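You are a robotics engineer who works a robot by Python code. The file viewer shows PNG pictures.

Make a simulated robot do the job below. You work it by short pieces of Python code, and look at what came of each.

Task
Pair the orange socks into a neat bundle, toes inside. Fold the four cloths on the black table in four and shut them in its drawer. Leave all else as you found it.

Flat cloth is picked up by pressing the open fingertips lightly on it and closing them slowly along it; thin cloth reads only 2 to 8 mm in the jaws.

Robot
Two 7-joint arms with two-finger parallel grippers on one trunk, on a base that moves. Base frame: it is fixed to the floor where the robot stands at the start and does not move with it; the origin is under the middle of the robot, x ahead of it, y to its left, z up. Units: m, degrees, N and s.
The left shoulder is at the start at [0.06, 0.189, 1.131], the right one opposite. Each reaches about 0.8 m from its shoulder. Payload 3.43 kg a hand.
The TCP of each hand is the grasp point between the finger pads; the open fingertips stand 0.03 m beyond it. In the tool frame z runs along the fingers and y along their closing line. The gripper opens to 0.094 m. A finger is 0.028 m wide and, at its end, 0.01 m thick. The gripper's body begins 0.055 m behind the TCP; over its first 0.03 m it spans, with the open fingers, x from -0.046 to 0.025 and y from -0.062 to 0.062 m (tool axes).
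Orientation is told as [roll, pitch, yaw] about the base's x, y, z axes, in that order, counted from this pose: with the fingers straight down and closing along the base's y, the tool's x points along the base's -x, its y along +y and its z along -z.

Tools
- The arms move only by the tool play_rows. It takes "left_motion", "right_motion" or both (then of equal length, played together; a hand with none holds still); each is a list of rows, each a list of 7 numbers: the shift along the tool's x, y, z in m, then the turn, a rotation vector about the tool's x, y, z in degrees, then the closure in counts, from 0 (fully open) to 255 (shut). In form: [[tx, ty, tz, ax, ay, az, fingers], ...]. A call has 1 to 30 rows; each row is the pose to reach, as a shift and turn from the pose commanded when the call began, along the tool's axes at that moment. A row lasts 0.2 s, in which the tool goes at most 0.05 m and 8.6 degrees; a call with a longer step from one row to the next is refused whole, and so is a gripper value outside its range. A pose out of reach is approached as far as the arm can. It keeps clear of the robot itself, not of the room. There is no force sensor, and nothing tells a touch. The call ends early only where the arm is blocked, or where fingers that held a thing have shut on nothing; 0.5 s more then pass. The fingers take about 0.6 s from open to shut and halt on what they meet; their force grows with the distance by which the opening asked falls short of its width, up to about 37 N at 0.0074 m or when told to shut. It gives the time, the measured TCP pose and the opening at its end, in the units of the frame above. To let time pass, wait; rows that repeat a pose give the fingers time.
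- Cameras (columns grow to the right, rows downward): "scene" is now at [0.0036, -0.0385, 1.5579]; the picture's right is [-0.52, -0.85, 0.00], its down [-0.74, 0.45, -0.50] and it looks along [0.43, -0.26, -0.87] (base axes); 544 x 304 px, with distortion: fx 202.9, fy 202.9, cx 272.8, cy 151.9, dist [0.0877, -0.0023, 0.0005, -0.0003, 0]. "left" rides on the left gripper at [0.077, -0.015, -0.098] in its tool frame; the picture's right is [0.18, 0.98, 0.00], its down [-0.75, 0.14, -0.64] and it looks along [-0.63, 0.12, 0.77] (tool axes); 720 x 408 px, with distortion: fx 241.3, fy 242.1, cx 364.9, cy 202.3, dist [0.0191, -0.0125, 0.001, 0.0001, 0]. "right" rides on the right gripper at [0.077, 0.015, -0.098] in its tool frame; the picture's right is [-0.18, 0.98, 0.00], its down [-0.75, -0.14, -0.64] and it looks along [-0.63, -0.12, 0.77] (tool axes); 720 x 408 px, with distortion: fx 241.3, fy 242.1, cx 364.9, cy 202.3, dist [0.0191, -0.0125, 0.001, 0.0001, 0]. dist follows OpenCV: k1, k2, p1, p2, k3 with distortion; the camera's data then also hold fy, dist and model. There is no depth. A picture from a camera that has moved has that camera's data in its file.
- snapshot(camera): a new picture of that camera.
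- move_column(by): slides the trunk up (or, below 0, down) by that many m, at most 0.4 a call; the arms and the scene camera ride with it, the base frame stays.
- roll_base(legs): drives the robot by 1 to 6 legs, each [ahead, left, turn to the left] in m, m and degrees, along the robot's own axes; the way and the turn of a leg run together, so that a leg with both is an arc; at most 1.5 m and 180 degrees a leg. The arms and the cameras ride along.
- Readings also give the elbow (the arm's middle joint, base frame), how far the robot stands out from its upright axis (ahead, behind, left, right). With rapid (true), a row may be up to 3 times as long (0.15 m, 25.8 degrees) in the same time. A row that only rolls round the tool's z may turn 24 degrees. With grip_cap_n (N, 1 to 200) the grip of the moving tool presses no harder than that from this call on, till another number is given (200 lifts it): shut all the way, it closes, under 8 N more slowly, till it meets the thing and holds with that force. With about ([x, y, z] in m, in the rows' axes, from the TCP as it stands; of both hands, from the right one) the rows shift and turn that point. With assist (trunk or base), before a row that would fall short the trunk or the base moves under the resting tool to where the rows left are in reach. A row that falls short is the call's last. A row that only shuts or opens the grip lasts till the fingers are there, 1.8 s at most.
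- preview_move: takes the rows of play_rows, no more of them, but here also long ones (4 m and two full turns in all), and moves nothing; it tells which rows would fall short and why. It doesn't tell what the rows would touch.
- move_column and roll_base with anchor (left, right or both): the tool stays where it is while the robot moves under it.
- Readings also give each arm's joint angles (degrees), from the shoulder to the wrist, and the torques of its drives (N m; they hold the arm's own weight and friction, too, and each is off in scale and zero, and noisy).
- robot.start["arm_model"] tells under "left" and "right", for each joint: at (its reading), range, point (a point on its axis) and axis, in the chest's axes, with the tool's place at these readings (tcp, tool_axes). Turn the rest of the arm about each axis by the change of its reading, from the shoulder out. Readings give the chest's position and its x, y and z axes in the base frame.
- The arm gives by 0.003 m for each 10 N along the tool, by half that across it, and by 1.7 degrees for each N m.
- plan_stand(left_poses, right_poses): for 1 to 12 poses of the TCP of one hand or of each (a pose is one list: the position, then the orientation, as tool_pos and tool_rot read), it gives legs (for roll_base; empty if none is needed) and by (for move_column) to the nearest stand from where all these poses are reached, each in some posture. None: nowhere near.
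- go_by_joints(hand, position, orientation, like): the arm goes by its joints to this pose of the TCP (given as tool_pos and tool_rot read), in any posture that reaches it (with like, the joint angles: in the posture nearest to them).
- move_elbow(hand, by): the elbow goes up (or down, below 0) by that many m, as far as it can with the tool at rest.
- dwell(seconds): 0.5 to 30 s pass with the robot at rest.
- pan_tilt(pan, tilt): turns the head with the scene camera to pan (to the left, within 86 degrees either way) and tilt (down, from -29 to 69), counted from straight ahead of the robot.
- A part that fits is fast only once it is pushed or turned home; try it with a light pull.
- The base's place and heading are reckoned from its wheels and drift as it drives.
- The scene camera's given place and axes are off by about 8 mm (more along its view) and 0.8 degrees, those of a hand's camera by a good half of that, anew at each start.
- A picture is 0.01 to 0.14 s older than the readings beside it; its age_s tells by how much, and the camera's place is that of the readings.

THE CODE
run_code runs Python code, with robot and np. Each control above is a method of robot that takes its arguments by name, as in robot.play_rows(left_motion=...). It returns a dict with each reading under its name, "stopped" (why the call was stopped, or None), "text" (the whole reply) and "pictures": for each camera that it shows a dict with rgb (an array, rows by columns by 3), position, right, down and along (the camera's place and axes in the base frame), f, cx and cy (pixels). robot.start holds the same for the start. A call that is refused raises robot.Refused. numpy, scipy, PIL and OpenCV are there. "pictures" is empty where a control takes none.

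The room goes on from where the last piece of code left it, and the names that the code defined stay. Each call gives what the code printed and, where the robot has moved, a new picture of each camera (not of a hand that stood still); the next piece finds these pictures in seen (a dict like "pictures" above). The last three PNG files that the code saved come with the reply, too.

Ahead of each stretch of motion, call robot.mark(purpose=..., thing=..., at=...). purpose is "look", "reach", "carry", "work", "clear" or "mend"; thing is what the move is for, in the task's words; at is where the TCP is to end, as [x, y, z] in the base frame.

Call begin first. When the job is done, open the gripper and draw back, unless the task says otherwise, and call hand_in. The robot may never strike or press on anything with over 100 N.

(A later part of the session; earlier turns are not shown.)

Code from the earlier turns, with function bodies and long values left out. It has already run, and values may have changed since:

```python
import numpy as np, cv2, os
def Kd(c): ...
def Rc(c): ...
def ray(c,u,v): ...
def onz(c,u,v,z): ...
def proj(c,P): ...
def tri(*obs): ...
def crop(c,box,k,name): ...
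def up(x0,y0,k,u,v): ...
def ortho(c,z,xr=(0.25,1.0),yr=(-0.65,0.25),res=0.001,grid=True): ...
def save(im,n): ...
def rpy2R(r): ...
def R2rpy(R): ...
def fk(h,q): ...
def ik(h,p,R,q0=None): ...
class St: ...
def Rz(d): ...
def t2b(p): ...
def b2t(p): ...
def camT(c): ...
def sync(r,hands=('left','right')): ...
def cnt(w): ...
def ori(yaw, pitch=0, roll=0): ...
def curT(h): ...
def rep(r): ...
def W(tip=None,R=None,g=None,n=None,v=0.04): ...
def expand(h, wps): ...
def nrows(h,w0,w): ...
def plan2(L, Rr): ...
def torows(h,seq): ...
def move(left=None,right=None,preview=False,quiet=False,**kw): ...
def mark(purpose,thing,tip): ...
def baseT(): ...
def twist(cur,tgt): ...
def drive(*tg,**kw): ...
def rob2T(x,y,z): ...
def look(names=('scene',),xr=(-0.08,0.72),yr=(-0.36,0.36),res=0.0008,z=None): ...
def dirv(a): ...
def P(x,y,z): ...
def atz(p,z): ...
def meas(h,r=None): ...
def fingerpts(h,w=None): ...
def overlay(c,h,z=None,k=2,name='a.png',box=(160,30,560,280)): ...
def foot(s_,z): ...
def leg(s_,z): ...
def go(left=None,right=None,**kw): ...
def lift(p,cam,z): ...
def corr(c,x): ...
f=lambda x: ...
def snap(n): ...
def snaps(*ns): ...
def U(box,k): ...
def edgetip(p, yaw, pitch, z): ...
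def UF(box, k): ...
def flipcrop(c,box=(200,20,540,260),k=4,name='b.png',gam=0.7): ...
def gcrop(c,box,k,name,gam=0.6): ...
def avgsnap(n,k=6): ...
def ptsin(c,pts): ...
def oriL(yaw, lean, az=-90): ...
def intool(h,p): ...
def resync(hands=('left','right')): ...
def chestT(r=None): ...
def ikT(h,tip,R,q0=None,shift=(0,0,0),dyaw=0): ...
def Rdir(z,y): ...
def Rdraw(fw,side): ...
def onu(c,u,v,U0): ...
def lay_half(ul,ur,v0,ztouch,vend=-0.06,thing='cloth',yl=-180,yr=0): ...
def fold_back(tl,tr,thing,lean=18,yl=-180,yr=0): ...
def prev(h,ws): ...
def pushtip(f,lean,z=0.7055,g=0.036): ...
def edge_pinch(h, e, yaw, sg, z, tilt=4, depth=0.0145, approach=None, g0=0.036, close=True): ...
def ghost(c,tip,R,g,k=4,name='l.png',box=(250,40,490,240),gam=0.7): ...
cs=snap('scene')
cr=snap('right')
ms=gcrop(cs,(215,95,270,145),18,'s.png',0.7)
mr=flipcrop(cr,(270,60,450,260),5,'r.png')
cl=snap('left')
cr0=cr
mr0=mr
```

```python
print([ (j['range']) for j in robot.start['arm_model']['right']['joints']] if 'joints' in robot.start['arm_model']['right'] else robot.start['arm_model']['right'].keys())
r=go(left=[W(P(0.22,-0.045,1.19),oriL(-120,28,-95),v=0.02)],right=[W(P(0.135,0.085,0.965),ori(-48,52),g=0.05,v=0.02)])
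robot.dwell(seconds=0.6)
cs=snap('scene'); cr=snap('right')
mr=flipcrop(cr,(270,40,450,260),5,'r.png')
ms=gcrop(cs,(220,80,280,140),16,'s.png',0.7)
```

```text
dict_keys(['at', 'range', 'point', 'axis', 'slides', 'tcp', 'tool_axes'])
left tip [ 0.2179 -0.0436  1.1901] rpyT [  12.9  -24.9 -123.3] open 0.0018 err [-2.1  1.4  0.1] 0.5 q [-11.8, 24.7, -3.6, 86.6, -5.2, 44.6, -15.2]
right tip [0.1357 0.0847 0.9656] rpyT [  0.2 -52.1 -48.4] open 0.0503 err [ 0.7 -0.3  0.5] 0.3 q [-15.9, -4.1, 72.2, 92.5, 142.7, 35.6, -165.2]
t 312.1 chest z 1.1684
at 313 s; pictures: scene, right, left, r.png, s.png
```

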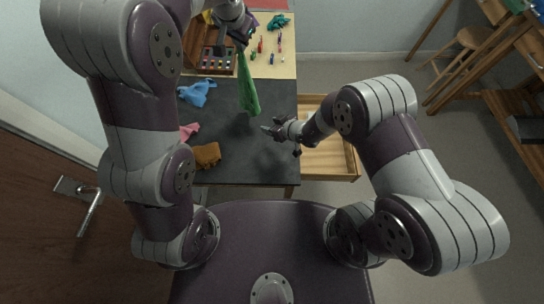

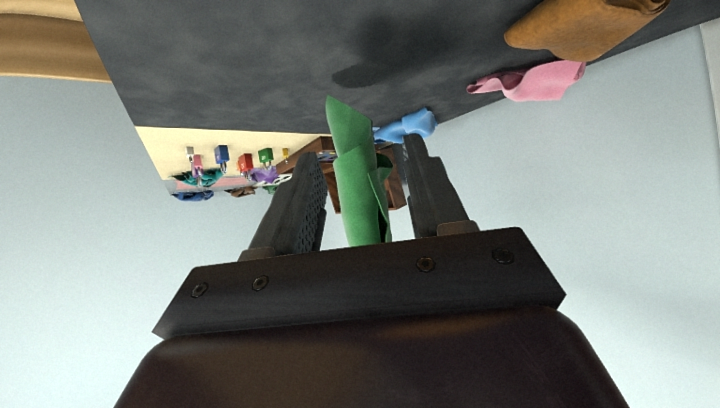

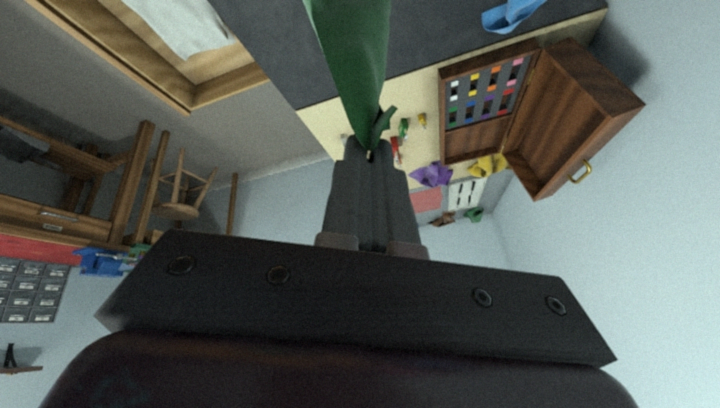

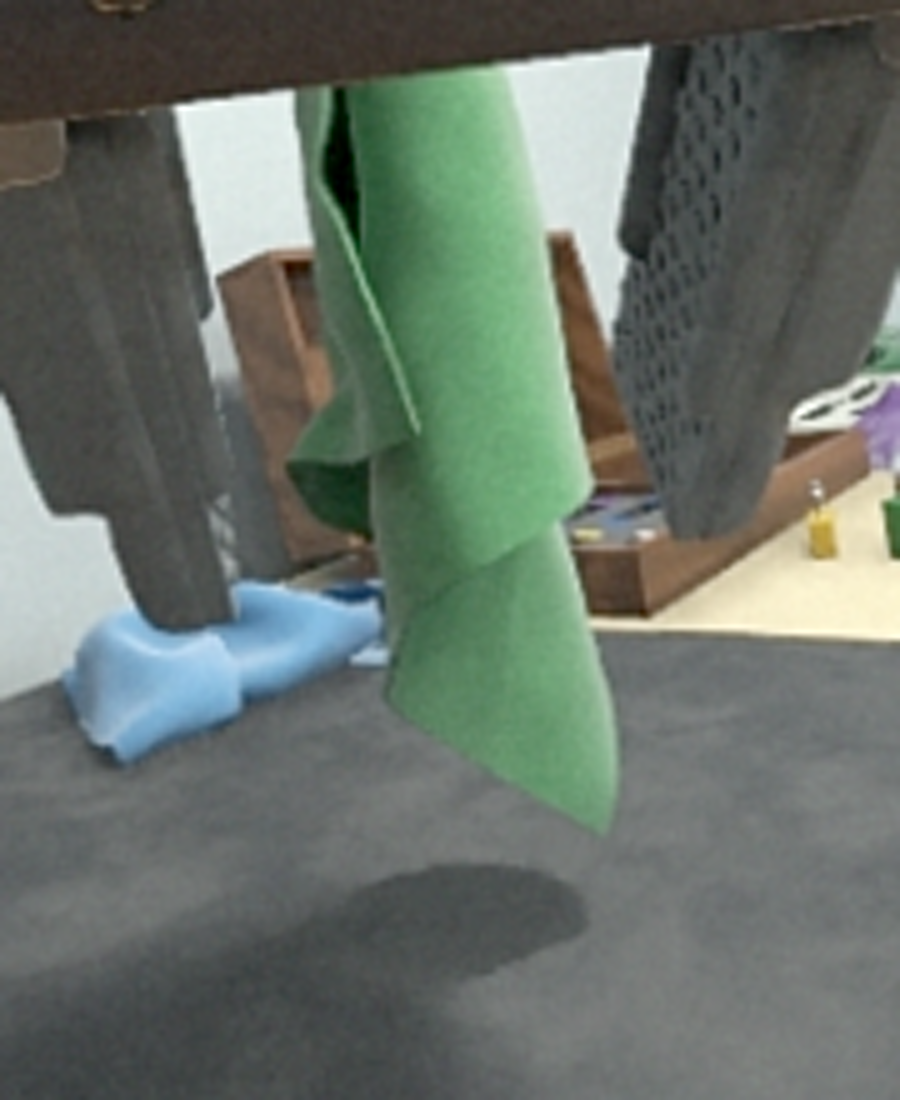

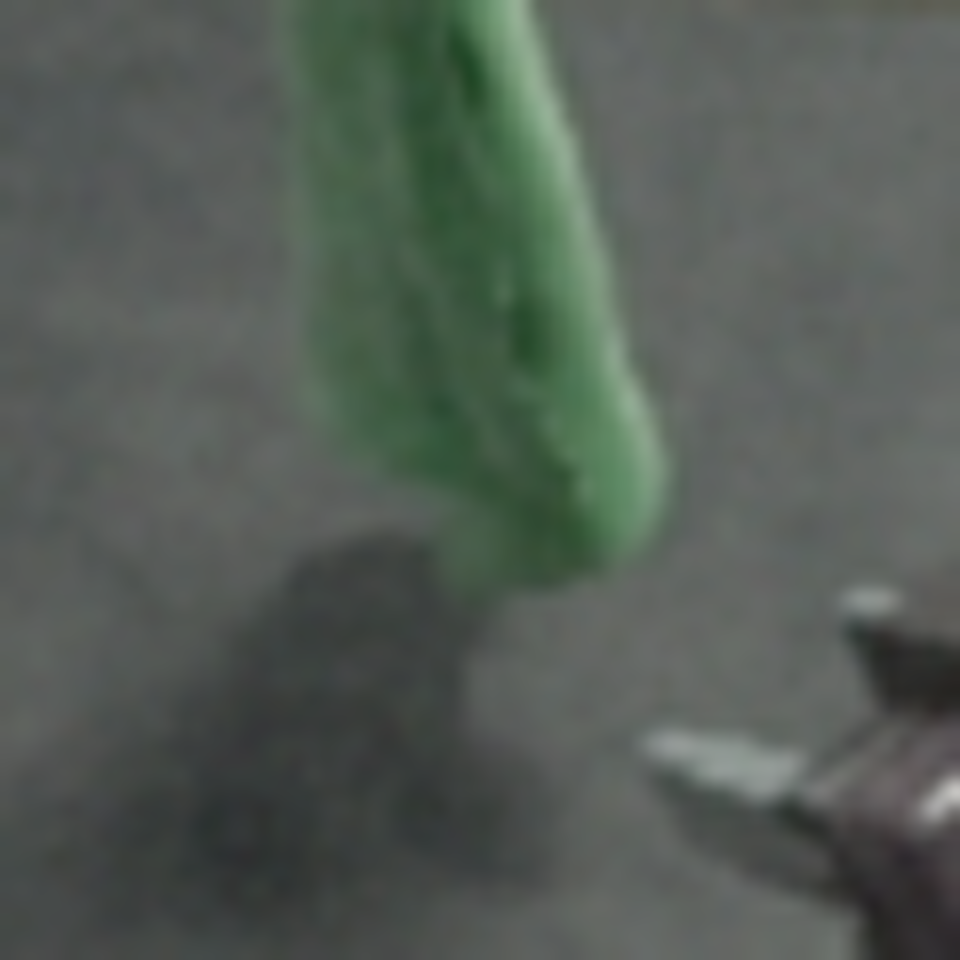

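```python
c0=dict(cr0); c0['position']=cr0['position']+np.array([0.2179-0.2484,-0.0436-0.0307,0])
print(tri((c0,*mr0(200,412)),(cr,*mr(418,432))))
print(tri((cs,*ms(588,502)),(cr,*mr(418,432))))
print('edge up',tri((c0,*mr0(170,315)),(cr,*mr(385,345))))
print(robot.start['arm_model']['right']['range'])
for px in ((418,432),(370,455),(290,465),(322,165)):
    o,d=ray(cr,*mr(*px)); print(px)
    for s in (0.2,0.215,0.23,0.245,0.26,0.28,0.3):
        q=o+s*d; print('  ',s,q.round(3),((proj(cs,q[None])[0]-[220,80]+0.5)*16).round())
```

```text
(array([0.18319598, 0.01849908, 0.96311466]), [0.0, 0.0])
(array([0.18149137, 0.01835266, 0.96380788]), [0.0016, 0.0016])
edge up (array([0.18675046, 0.0199318 , 0.98077645]), [0.0005, 0.0005])
[[-129.0, 129.0], [-18.0, 155.0], [-26.0, 95.0], [2.0, 147.0], [-164.0, 164.0], [-115.0, 55.0], [-172.0, 172.0]]
(418, 432)
   0.2 [0.165 0.044 0.966] [650. 584.]
   0.215 [0.173 0.032 0.965] [615. 549.]
   0.23 [0.182 0.02  0.963] [581. 514.]
   0.245 [0.191 0.008 0.962] [548. 479.]
   0.26 [ 0.2   -0.004  0.96 ] [514. 445.]
   0.28 [ 0.212 -0.02   0.959] [471. 400.]
   0.3 [ 0.223 -0.036  0.957] [428. 357.]
(370, 455)
   0.2 [0.171 0.049 0.963] [624. 608.]
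   0.215 [0.18  0.038 0.962] [588. 574.]
   0.23 [0.19  0.026 0.96 ] [552. 540.]
   0.245 [0.199 0.014 0.959] [517. 507.]
   0.26 [0.208 0.003 0.957] [482. 475.]
   0.28 [ 0.221 -0.013  0.955] [436. 432.]
   0.3 [ 0.233 -0.028  0.953] [391. 390.]
(290, 465)
   0.2 [0.181 0.058 0.964] [583. 635.]
   0.215 [0.191 0.047 0.962] [543. 603.]
   0.23 [0.201 0.036 0.961] [505. 571.]
   0.245 [0.211 0.025 0.959] [466. 539.]
   0.26 [0.221 0.014 0.958] [428. 508.]
   0.28 [ 0.235 -0.001  0.956] [379. 468.]
   0.3 [ 0.248 -0.016  0.954] [330. 428.]
(322, 165)
   0.2 [0.171 0.05  1.012] [611. 486.]
   0.215 [0.181 0.039 1.014] [572. 441.]
   0.23 [0.19  0.027 1.016] [532. 396.]
   0.245 [0.199 0.016 1.018] [493. 352.]
   0.26 [0.209 0.004 1.02 ] [454. 308.]
   0.28 [ 0.221 -0.011  1.022] [403. 250.]
   0.3 [ 0.234 -0.027  1.025] [352. 192.]
at 313 s; pictures: none, as the robot has not moved
```

```python
C=P(0.183,0.0185,0.963); yaw=-42; R=ori(yaw,52); 
t=C+0.016*dirv(-36)+P(0,0,0.008)+0.002*dirv(yaw+90)
print(t,prev('right',[W(t-0.03*R[:,2],R,g=0.018),W(t)]))
mark('reach','green cloth',t)
r=go(right=[W(t-0.032*R[:,2],R,g=0.018,v=0.022)])
cr2=snap('right')
mr2=flipcrop(cr2,(290,60,430,230),6,'r.png')
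```

```text
[0.19728253 0.01058173 0.971     ] every row is in reach
left tip [ 0.2184 -0.0435  1.19  ] rpyT [  12.9  -24.9 -123.3] open 0.0018 err [-1.7  1.4  0. ] 0.5 q [-11.8, 24.7, -3.6, 86.7, -5.1, 44.6, -15.3]
right tip [0.1785 0.0267 0.9906] rpyT [ -0.2 -52.  -42.1] open 0.0182 err [ 0.1 -0.6 -0.1] 0.3 q [-17.5, 9.0, 58.4, 83.2, 125.6, 29.6, -149.8]
t 317.4 chest z 1.1684
at 318 s; pictures: scene, right, r.png
```

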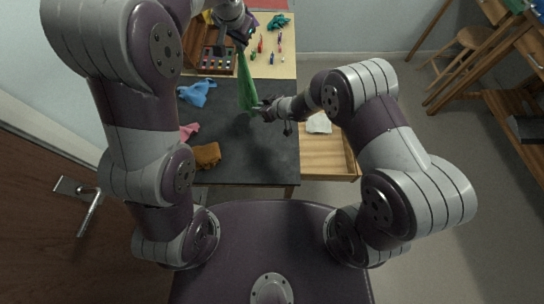

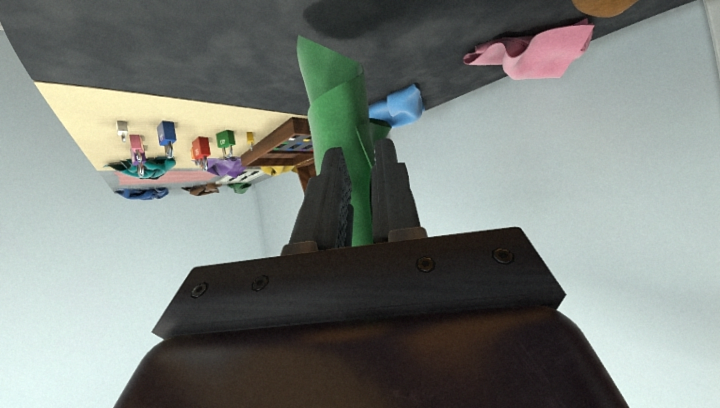

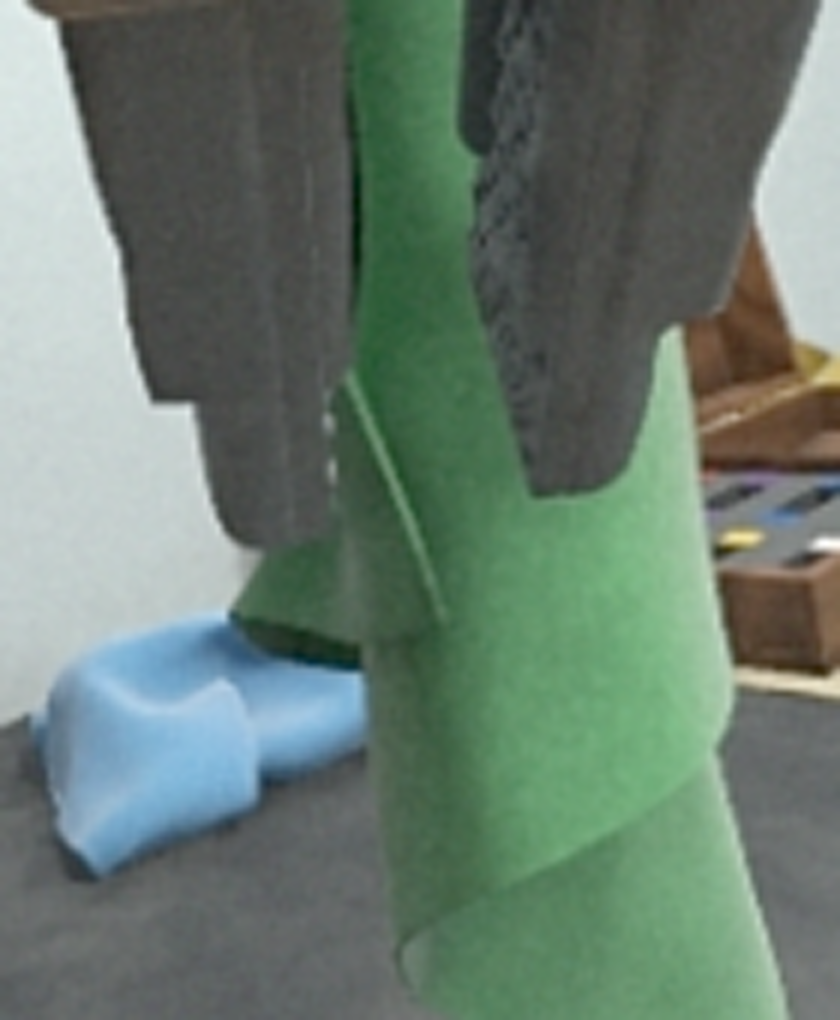

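```python
Cn,_=tri((cr,*mr(418,432)),(cr2,*mr2(442,620))); print(Cn,_)
for q in (Cn,P(0.1868,0.0199,0.981),P(0.21,0.002,0.957)): print(((q-t)@R*1000).round(1))
# edge points: intersect with the plane through the corner, across the approach
for px in ((350,378),(395,490),(360,640)):
    o,d=ray(cr2,*mr2(*px))
    for dd in (0.0,0.01,0.02):
        n=dirv(-42); s=((Cn+dd*n-o)@n)/(d@n); q=o+s*d; print(px,dd,q.round(4),((q-t)@R*1000).round(1))
```

```text
[0.18651196 0.0134413  0.96237368] [0.0004, 0.0004]
[12.9 -5.1 -2.5]
[  0.8  -0.1 -17.2]
[ 1.7  2.1 20.6]
(350, 378) 0.0 [0.1906 0.018  0.9905] [ -9.3   1.1 -19.8]
(350, 378) 0.01 [0.1975 0.0107 0.9894] [-14.5   0.3 -11.2]
(350, 378) 0.02 [0.2044 0.0035 0.9882] [-19.7  -0.5  -2.6]
(395, 490) 0.0 [0.1884 0.0156 0.9774] [  1.1  -2.2 -11.7]
(395, 490) 0.01 [0.1952 0.0082 0.9754] [-3.5 -3.2 -2.6]
(395, 490) 0.02 [2.020e-01 7.000e-04 9.734e-01] [-8.1 -4.2  6.5]
(360, 640) 0.0 [0.1926 0.0202 0.9616] [13.5  4.  -2.1]
(360, 640) 0.01 [0.1996 0.0131 0.9587] [9.6 3.4 7.6]
(360, 640) 0.02 [0.2067 0.006  0.9557] [ 5.8  2.8 17.3]
at 318 s; pictures: none, as the robot has not moved
```

```python
t2=t+0.011*R[:,2]+0.003*R[:,0]-0.002*R[:,1]
r=go(right=[W(t2-0.022*dirv(-42)+P(0,0,0.006),v=0.015),W(t2,v=0.01)])
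cr3=snap('right'); flipcrop(cr3,(290,60,430,230),6,'r0.png')
r=go(right=[W(t2,g=0,n=2)])
cr3=snap('right'); flipcrop(cr3,(290,60,430,230),6,'r.png')
```

```text
left tip [ 0.2184 -0.0434  1.1901] rpyT [  12.9  -24.9 -123.3] open 0.0018 err [-1.7  1.5  0.1] 0.5 q [-11.8, 24.7, -3.6, 86.7, -5.1, 44.6, -15.3]
right tip [0.2007 0.0032 0.9619] rpyT [ -0.3 -52.  -42.1] open 0.0182 err [-0.2 -1.2  0.1] 0.4 q [-19.7, 17.9, 58.1, 73.8, 127.9, 28.3, -150.1]
t 319.1 chest z 1.1685
left tip [ 0.2184 -0.0434  1.1901] rpyT [  12.9  -24.9 -123.3] open 0.0018 err [-1.7  1.5  0.1] 0.5 q [-11.8, 24.7, -3.6, 86.7, -5.1, 44.6, -15.3]
right tip [0.2009 0.003  0.9621] rpyT [ -0.2 -51.9 -42.2] open 0.002 err [ 0.  -1.5  0.3] 0.4 q [-19.8, 18.1, 57.9, 73.9, 127.6, 28.2, -149.8]
t 325.1 chest z 1.1685
at 325 s; pictures: scene, right, r0.png, r.png
```

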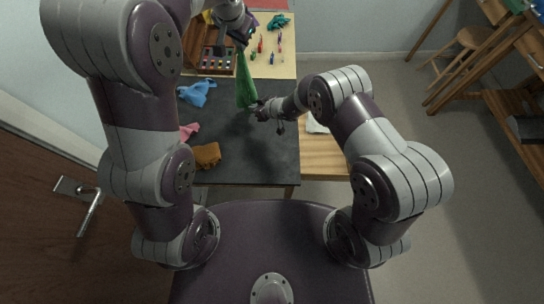

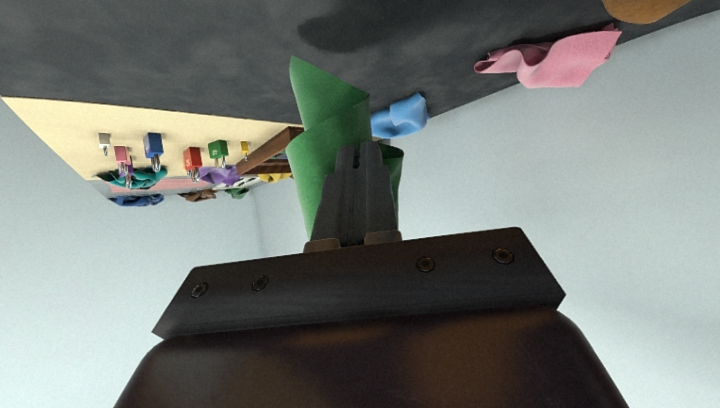

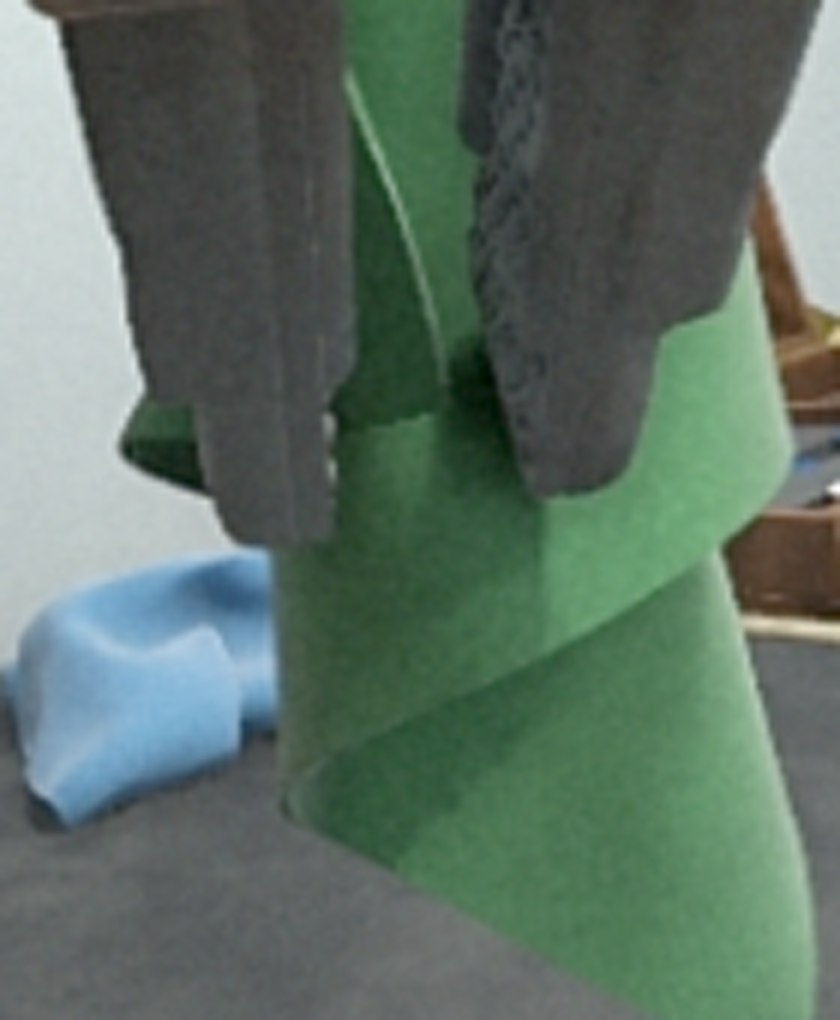

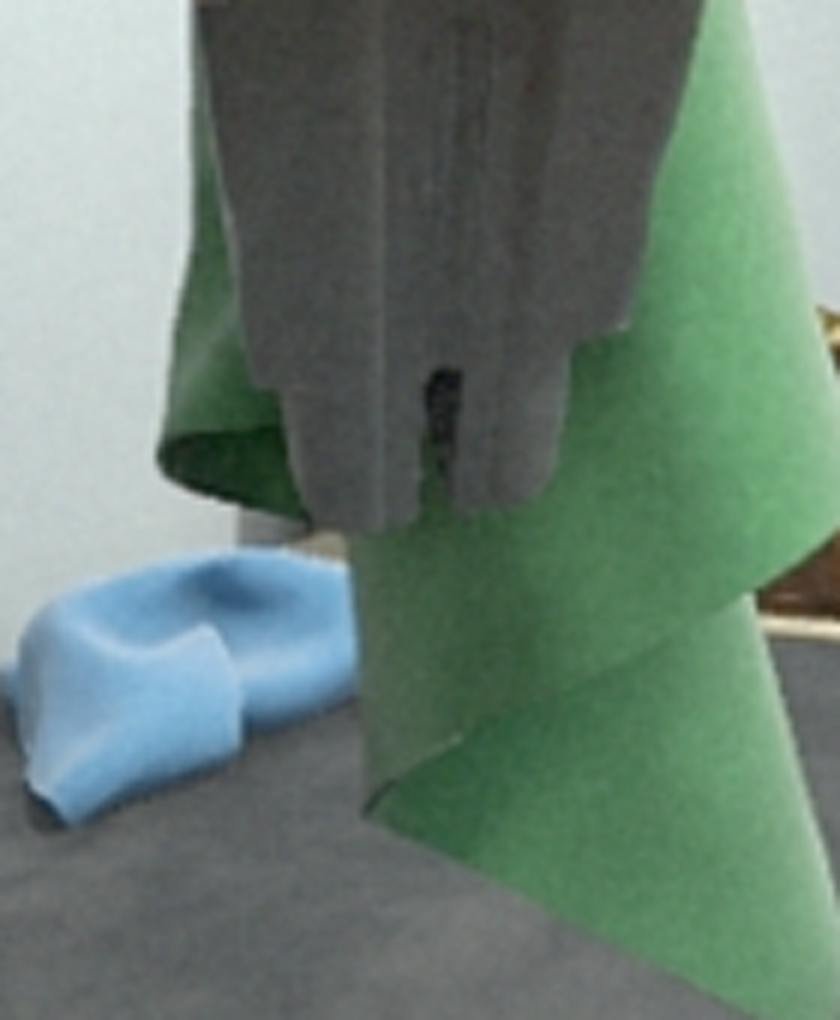

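```python
def spread_path(pl,pr,ml_,L,n=3,dend=(1,0,0)):
    m0=(pl+pr)/2; d0=(pl-pr)/np.linalg.norm(pl-pr); d1=np.array(dend,float); out=[]
    L0=np.linalg.norm(pl-pr)
    for s in np.linspace(0,1,n+1)[1:]:
        d=d0*(1-s)+d1*s; d/=np.linalg.norm(d); m=m0*(1-s)+ml_*s
        l=L if s==1 else min(L,L0)-0.008
        out.append((m+d*l/2,m-d*l/2))
    return out
def tipof(h):
    p,R=curT(h); return p+0.03*R[:,2]
sp=spread_path(tipof('left'),tipof('right'),P(0.166,0.15,1.12),0.225)
print(np.round(sp,3))
mark('work','green cloth',sp[-1][0])
r=go(left=[W(sp[0][0],oriL(-90,24,-100)),W(sp[1][0],oriL(-50,18,-100)),W(sp[2][0],oriL(-10,10,-95))],
     right=[W(sp[0][1],ori(-36,42)),W(sp[1][1],ori(-22,28,-5)),W(sp[2][1],ori(0,14,-10))])
robot.dwell(seconds=0.6)
cs=snap('scene'); cr=snap('right'); cl=snap('left')
ms=gcrop(cs,(190,70,330,200),7,'s.png',0.7)
```

```text
[[[0.25  0.017 1.182]
  [0.141 0.056 0.999]]

 [[0.279 0.083 1.151]
  [0.083 0.103 1.06 ]]

 [[0.278 0.15  1.12 ]
  [0.054 0.15  1.12 ]]]
left tip [0.278  0.1508 1.12  ] rpyT [-10.   -0.9 -10.3] open 0.0017 err [-0.5  0.8 -0. ] 0.4 q [-6.6, 0.6, 5.3, 119.9, -0.6, 44.2, 87.2]
right tip [0.0537 0.1502 1.1204] rpyT [-10.1 -14.2  -0.1] open 0.002 err [0.1 0.2 0.3] 0.3 q [-11.5, 0.2, 9.5, 116.8, 17.7, 41.9, -89.7]
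t 329.4 chest z 1.1685
at 330 s; pictures: scene, right, left, s.png
```

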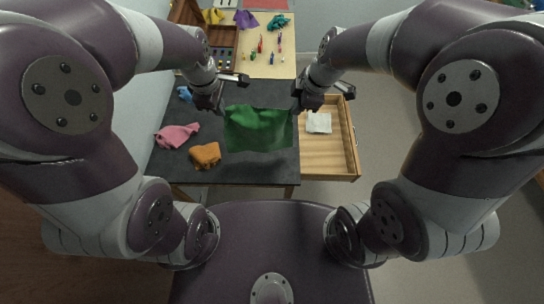

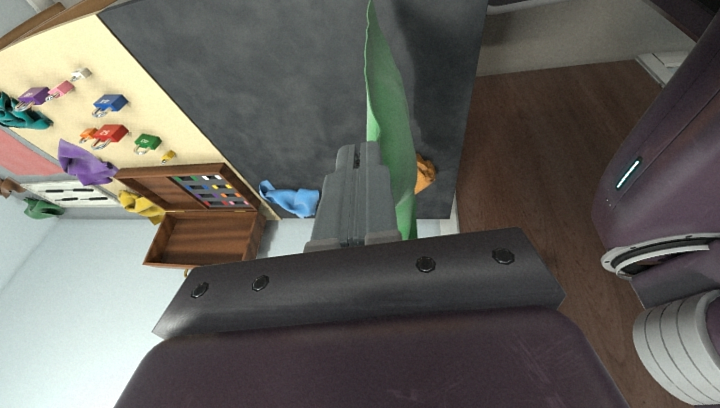

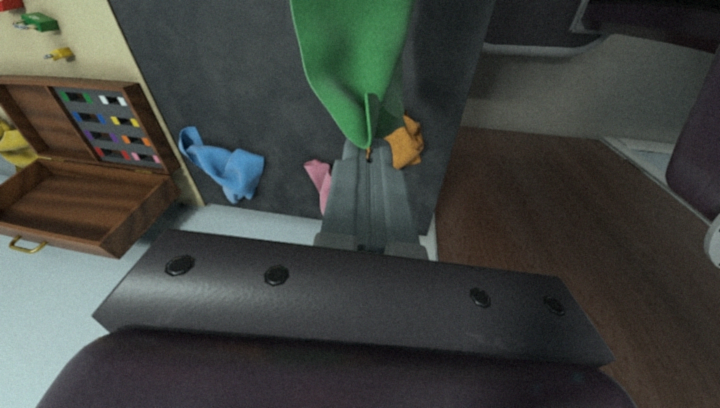

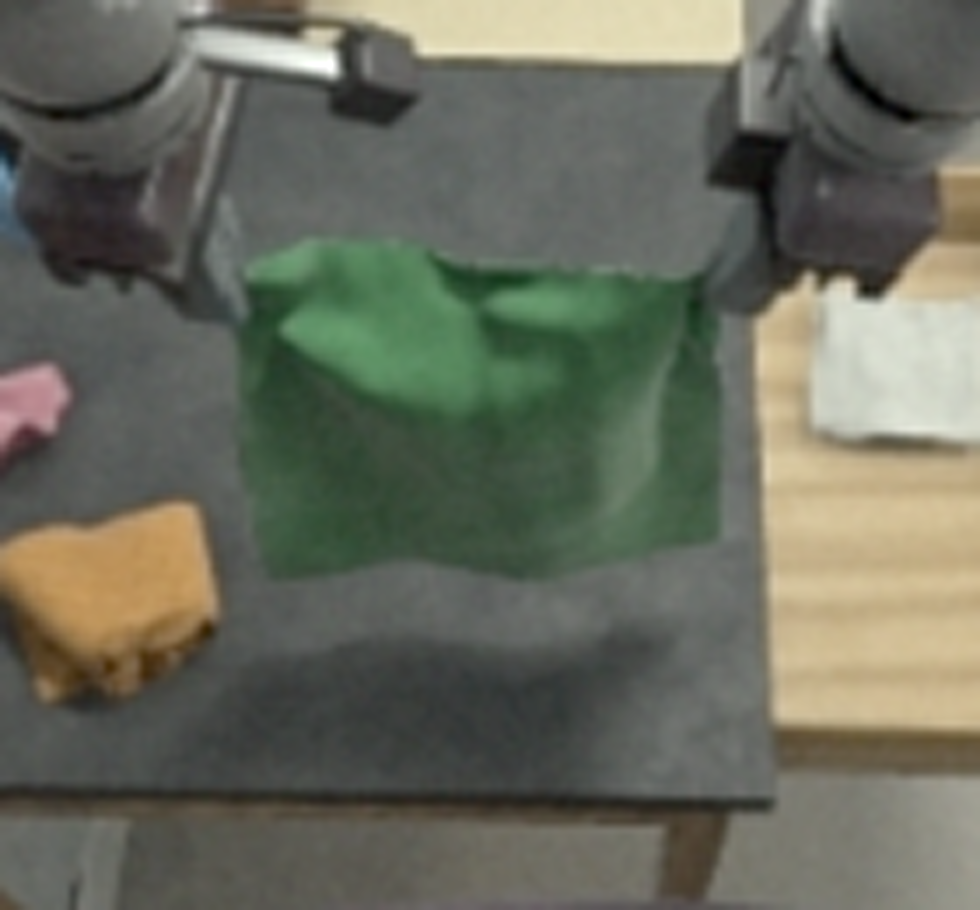

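```python
ml=gcrop(cl,(280,0,440,180),6,'l.png',0.7)
for px in ((270,580),(720,538),(530,578)):
    o,d=ray(cs,*ms(*px)); s=(0.15-o[1])/d[1]; print((o+s*d).round(3))
```

```text
[0.301 0.15  0.86 ]
[0.037 0.15  0.906]
[0.147 0.15  0.859]
at 330 s; pictures: l.png
```

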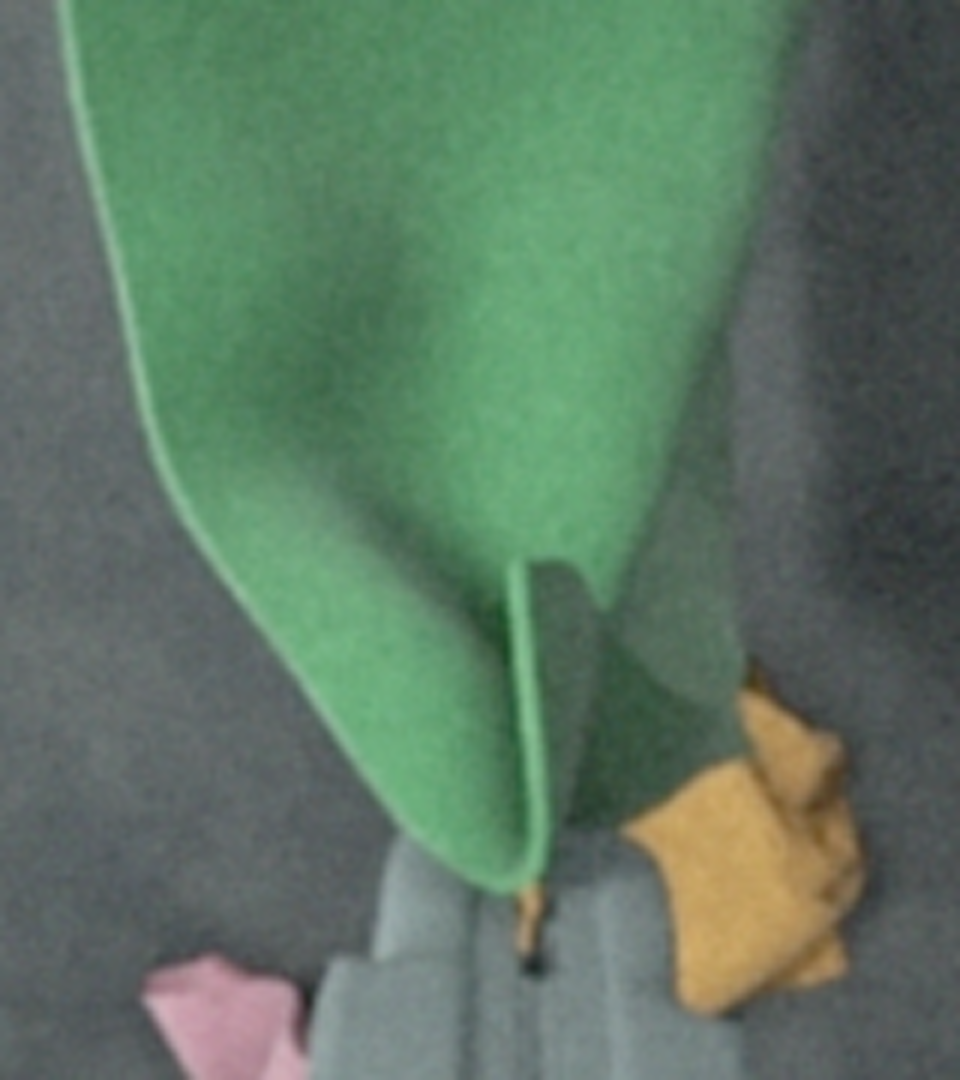

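```python
def both(ul,ur,pts,yl=0,yr=0,pr=0):
    # pts: (v,z,lean,speed); lean>0 points the fingers away from the robot
    L=[W(P(ul,v,z),ori(yl,0,-lean if abs(yl)<90 else lean),v=s) for v,z,lean,s in pts]
    R_=[W(P(ur,v,z),ori(yr,pr,-lean),v=s) for v,z,lean,s in pts]
    return dict(left=L,right=R_)
mark('work','green cloth',P(0.28,-0.03,0.835))
kw=both(0.281,0.048,[(0.245,1.10,10,0.025),(0.235,1.078,8,0.015),(0.19,1.04,6,0.022),(0.11,0.965,4,0.028),(0.01,0.875,2,0.028),(-0.028,0.836,2,0.018)],pr=8)
r=go(**kw)
cs=snap('scene'); cr=snap('right'); cl=snap('left')
ms=gcrop(cs,(200,80,320,200),8,'s.png',0.7)
```

```text
left tip [ 0.281  -0.0283  0.836 ] rpyT [-2.1 -0.2 -0. ] open 0.0017 err [-0.1 -0.3  0. ] 0.2 q [-3.7, 62.3, 9.4, 68.9, -0.5, 37.2, 94.7]
right tip [ 0.0477 -0.0292  0.8358] rpyT [-2.2 -8.1 -0.2] open 0.002 err [-0.3 -1.1 -0.2] 0.3 q [-9.0, 63.1, 11.3, 64.1, 12.4, 38.6, -90.9]
t 335.2 chest z 1.1685
at 335 s; pictures: scene, right, left, s.png
```

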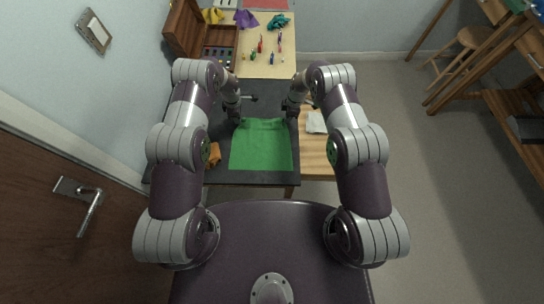

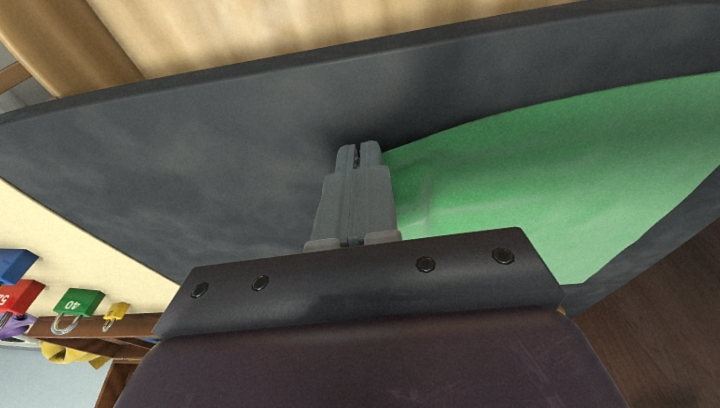

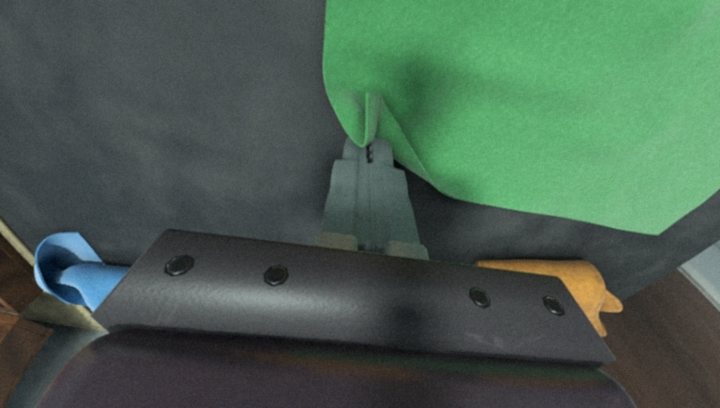

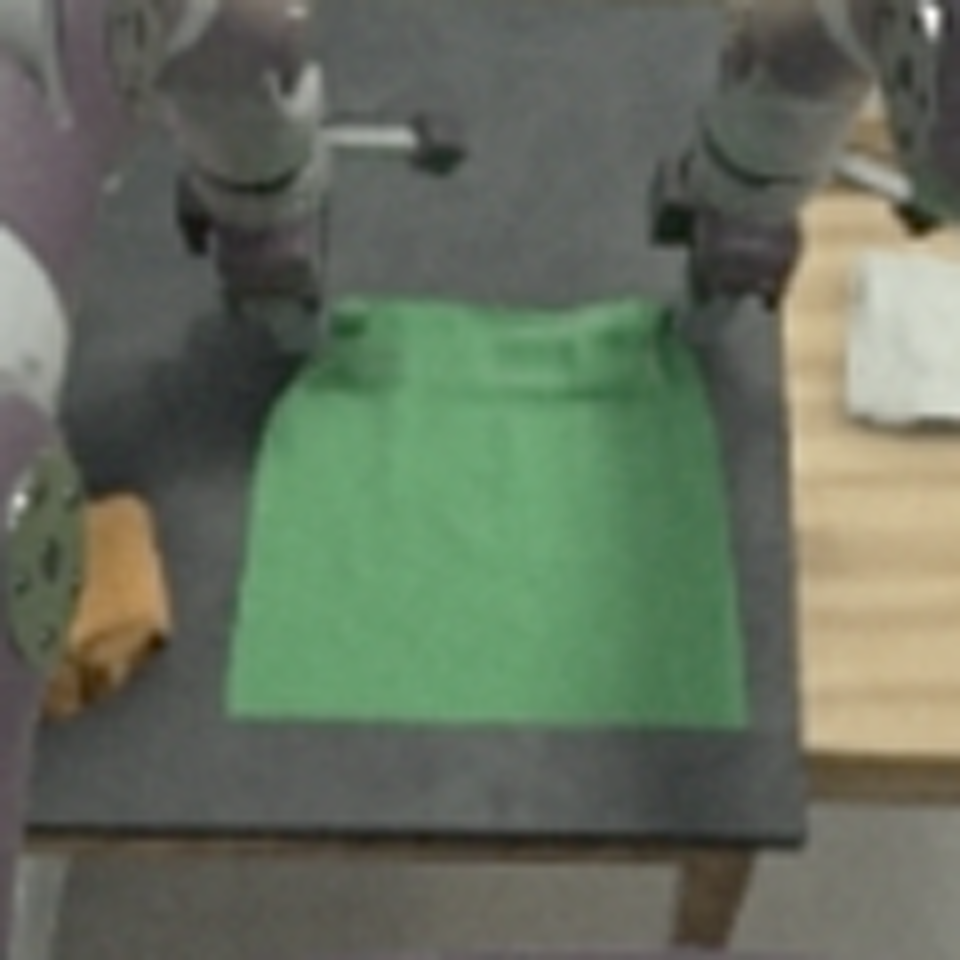

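```python
mark('reach','green cloth',P(0.295,-0.035,0.875))
r=go(left=[W(P(0.285,-0.03,0.838),g=0.03,n=2),W(P(0.298,-0.035,0.878),ori(0,0,0),g=0.036,v=0.02)])
cs=snap('scene'); cl=snap('left')
ms=gcrop(cs,(200,80,320,200),8,'s.png',0.7)
save(ortho(cl,0.824,xr=(0.15,0.38),yr=(-0.1,0.25),res=0.0004),'l.png')
```

```text
left tip [ 0.2977 -0.0354  0.8783] rpyT [ 0.2 -0.1 -0. ] open 0.0367 err [-0.3 -0.6  0.3] 0.2 q [-1.7, 60.2, 6.6, 67.2, -0.1, 46.1, 92.4]
right tip [ 0.048  -0.0293  0.8359] rpyT [-2.2 -8.2 -0.2] open 0.002 err [-0.1 -1.1 -0.1] 0.4 q [-9.0, 63.0, 11.4, 64.2, 12.5, 38.5, -90.9]
t 336.8 chest z 1.1684
at 337 s; pictures: scene, left, s.png, l.png
```

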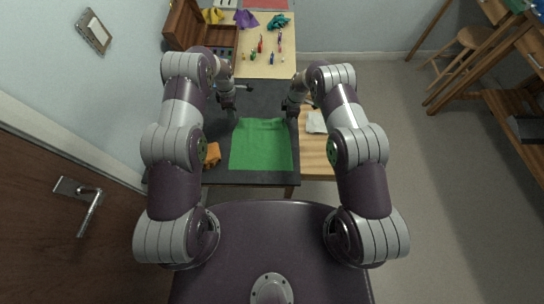

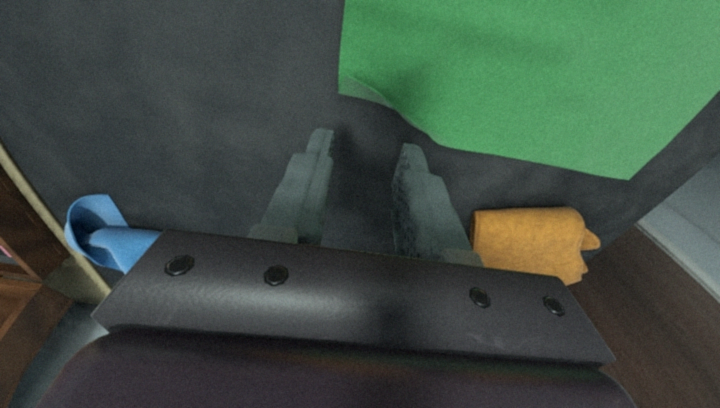

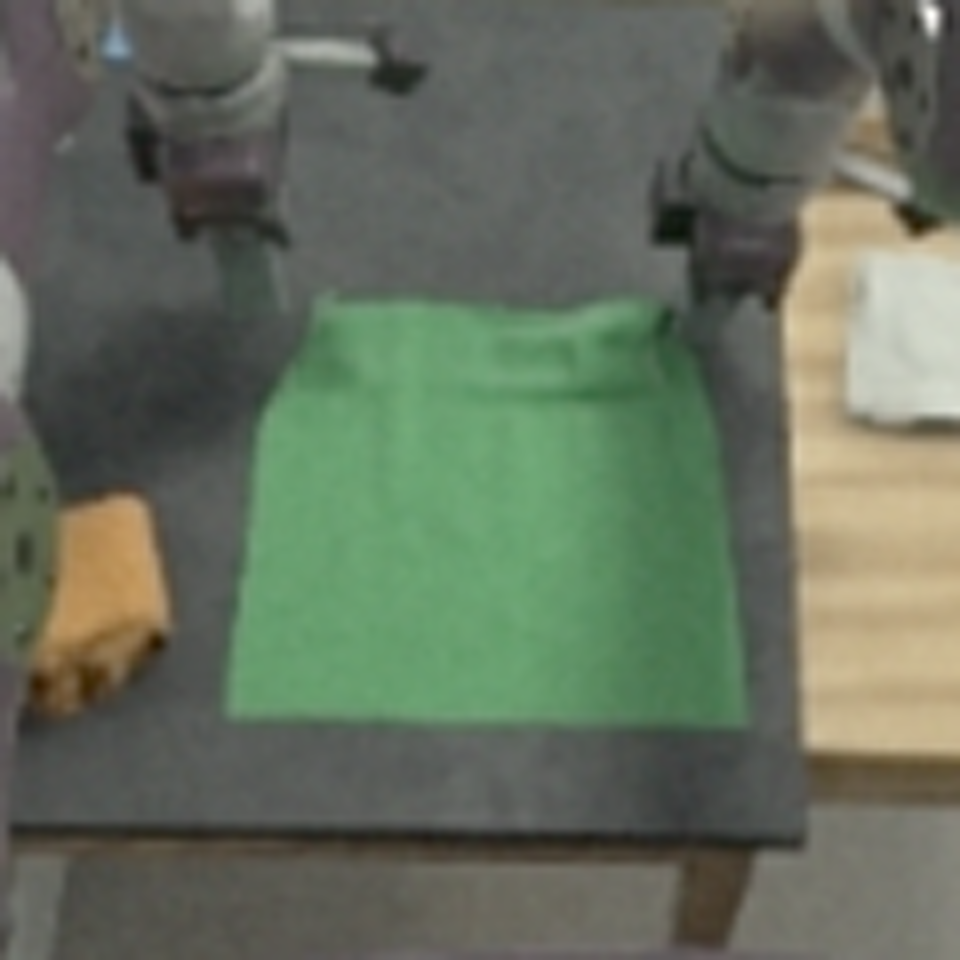

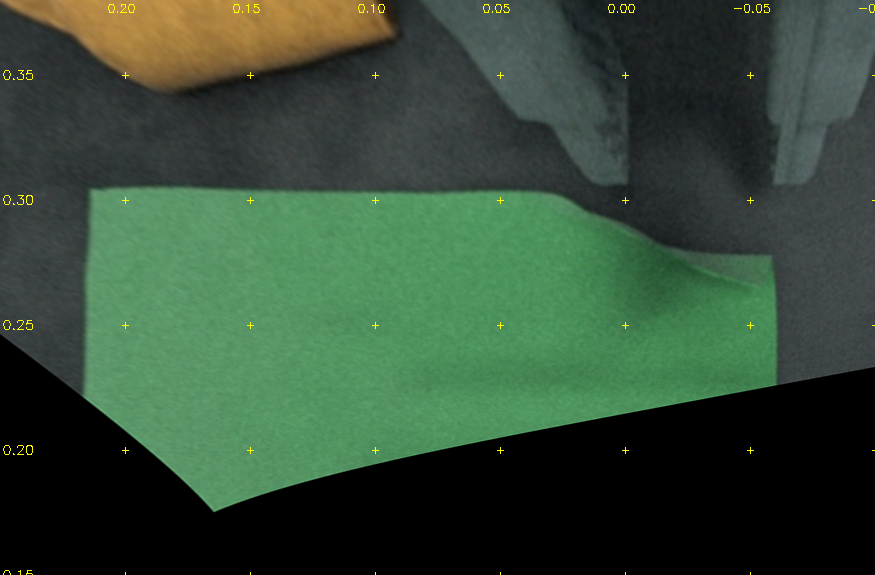

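```python
ml=gcrop(cl,(310,40,450,170),7,'l.png',0.7)
print(tri((cl,339,94),(cs,*ms(330,296))))
for px in ((230,717),(750,726),(410,298),(530,310),(630,298)): print(onz(cs,*ms(*px),0.823))
cr=snap('right'); mr=gcrop(cr,(330,90,480,250),6,'r.png',0.7)
print(onz(cl,630,180,0.823), onz(cr,590,285,0.823), cl['position'])
```

```text
(array([ 0.26908978, -0.05610586,  0.83557406]), [0.0059, 0.0059])
[0.30236033 0.20856387 0.823     ]
[0.03029356 0.21749458 0.823     ]
[ 0.2175806  -0.06166318  0.823     ]
[ 0.1455706  -0.05223396  0.823     ]
[ 0.08538277 -0.06045174  0.823     ]
[0.30479475 0.21749617 0.823     ] [0.29553766 0.20860135 0.823     ] [ 0.22341704 -0.04948502  1.00867108]
at 337 s; pictures: l.png, r.png
```

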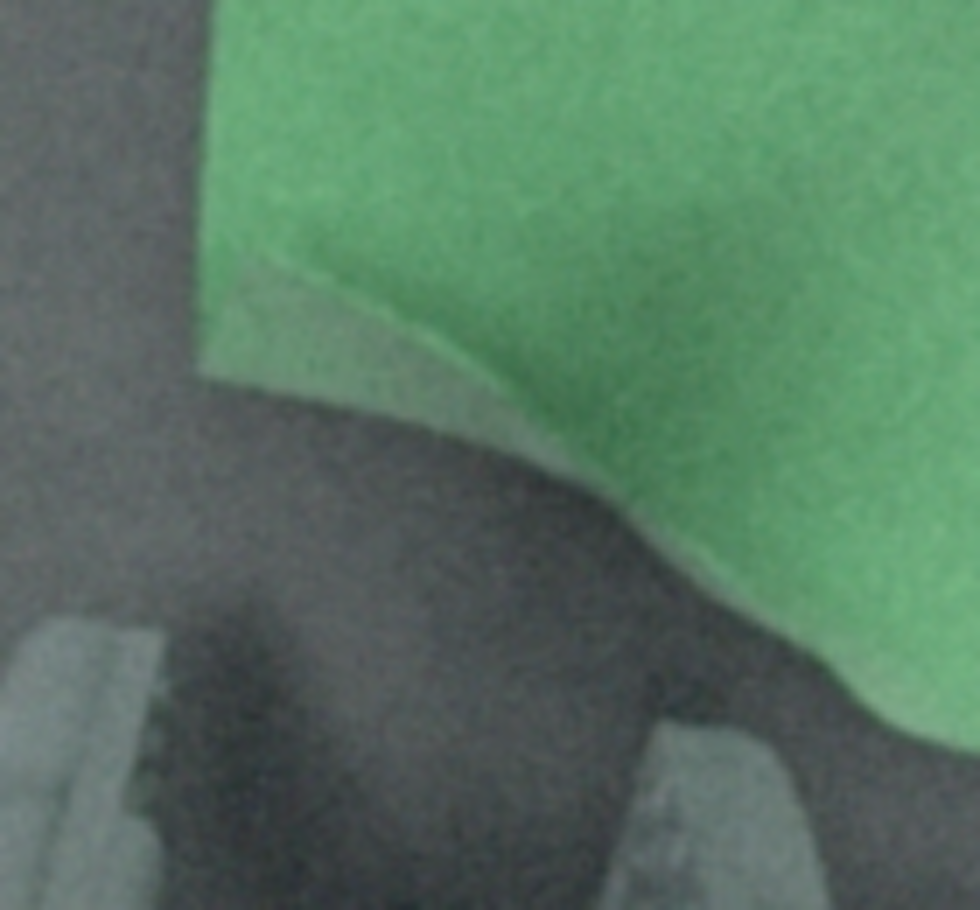

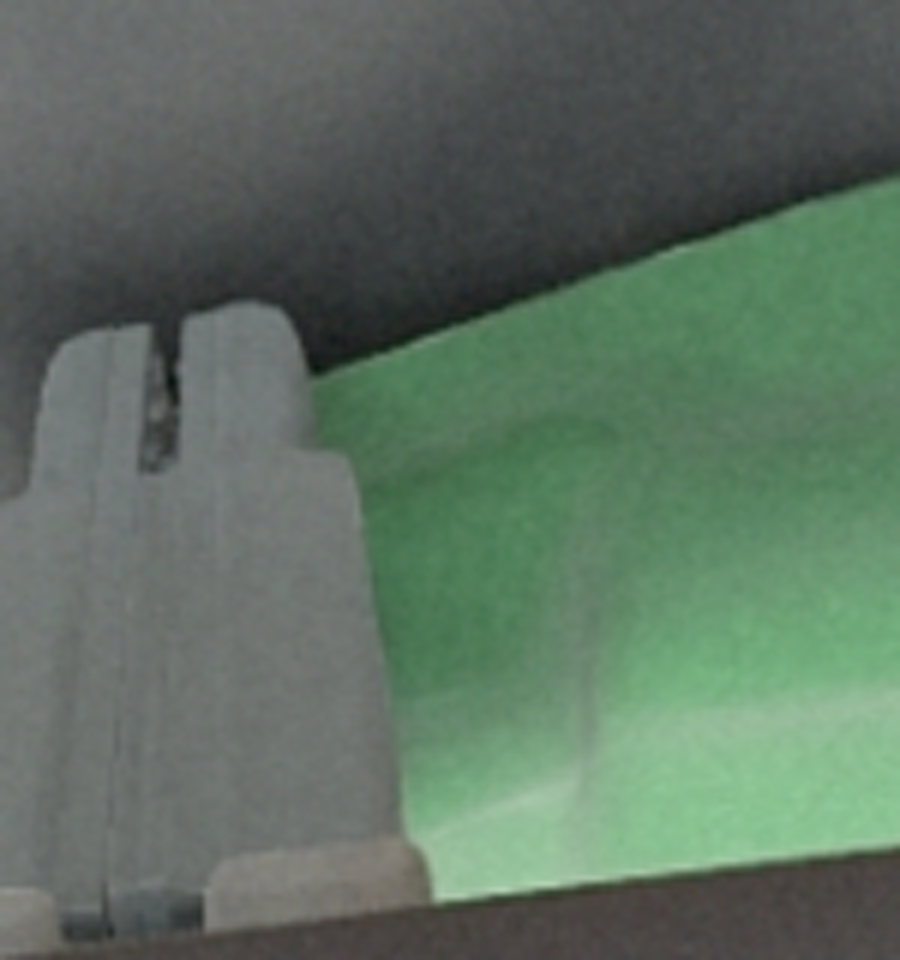

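```python
ve=-0.0595
R=ori(0,0,3)
r=go(left=[W(P(0.25,ve+0.0135,0.85),R,v=0.025),W(P(0.248,ve+0.0135,0.8275),v=0.015),W(P(0.288,ve+0.0135,0.8265),v=0.012)])
cl=snap('left'); ml=gcrop(cl,(290,70,450,220),6,'l.png',0.7)
```

```text
left tip [ 0.2881 -0.0461  0.8264] rpyT [ 2.8 -0.1 -0. ] open 0.0367 err [ 0.   0.  -0.1] 0.2 q [-2.7, 72.6, 4.3, 55.1, 0.0, 50.7, 93.3]
right tip [ 0.048  -0.0291  0.836 ] rpyT [-2.3 -8.1 -0.2] open 0.002 err [-0. -1.  0.] 0.4 q [-9.0, 63.0, 11.4, 64.2, 12.5, 38.4, -90.9]
t 339.0 chest z 1.1684
at 339 s; pictures: scene, left, l.png
```

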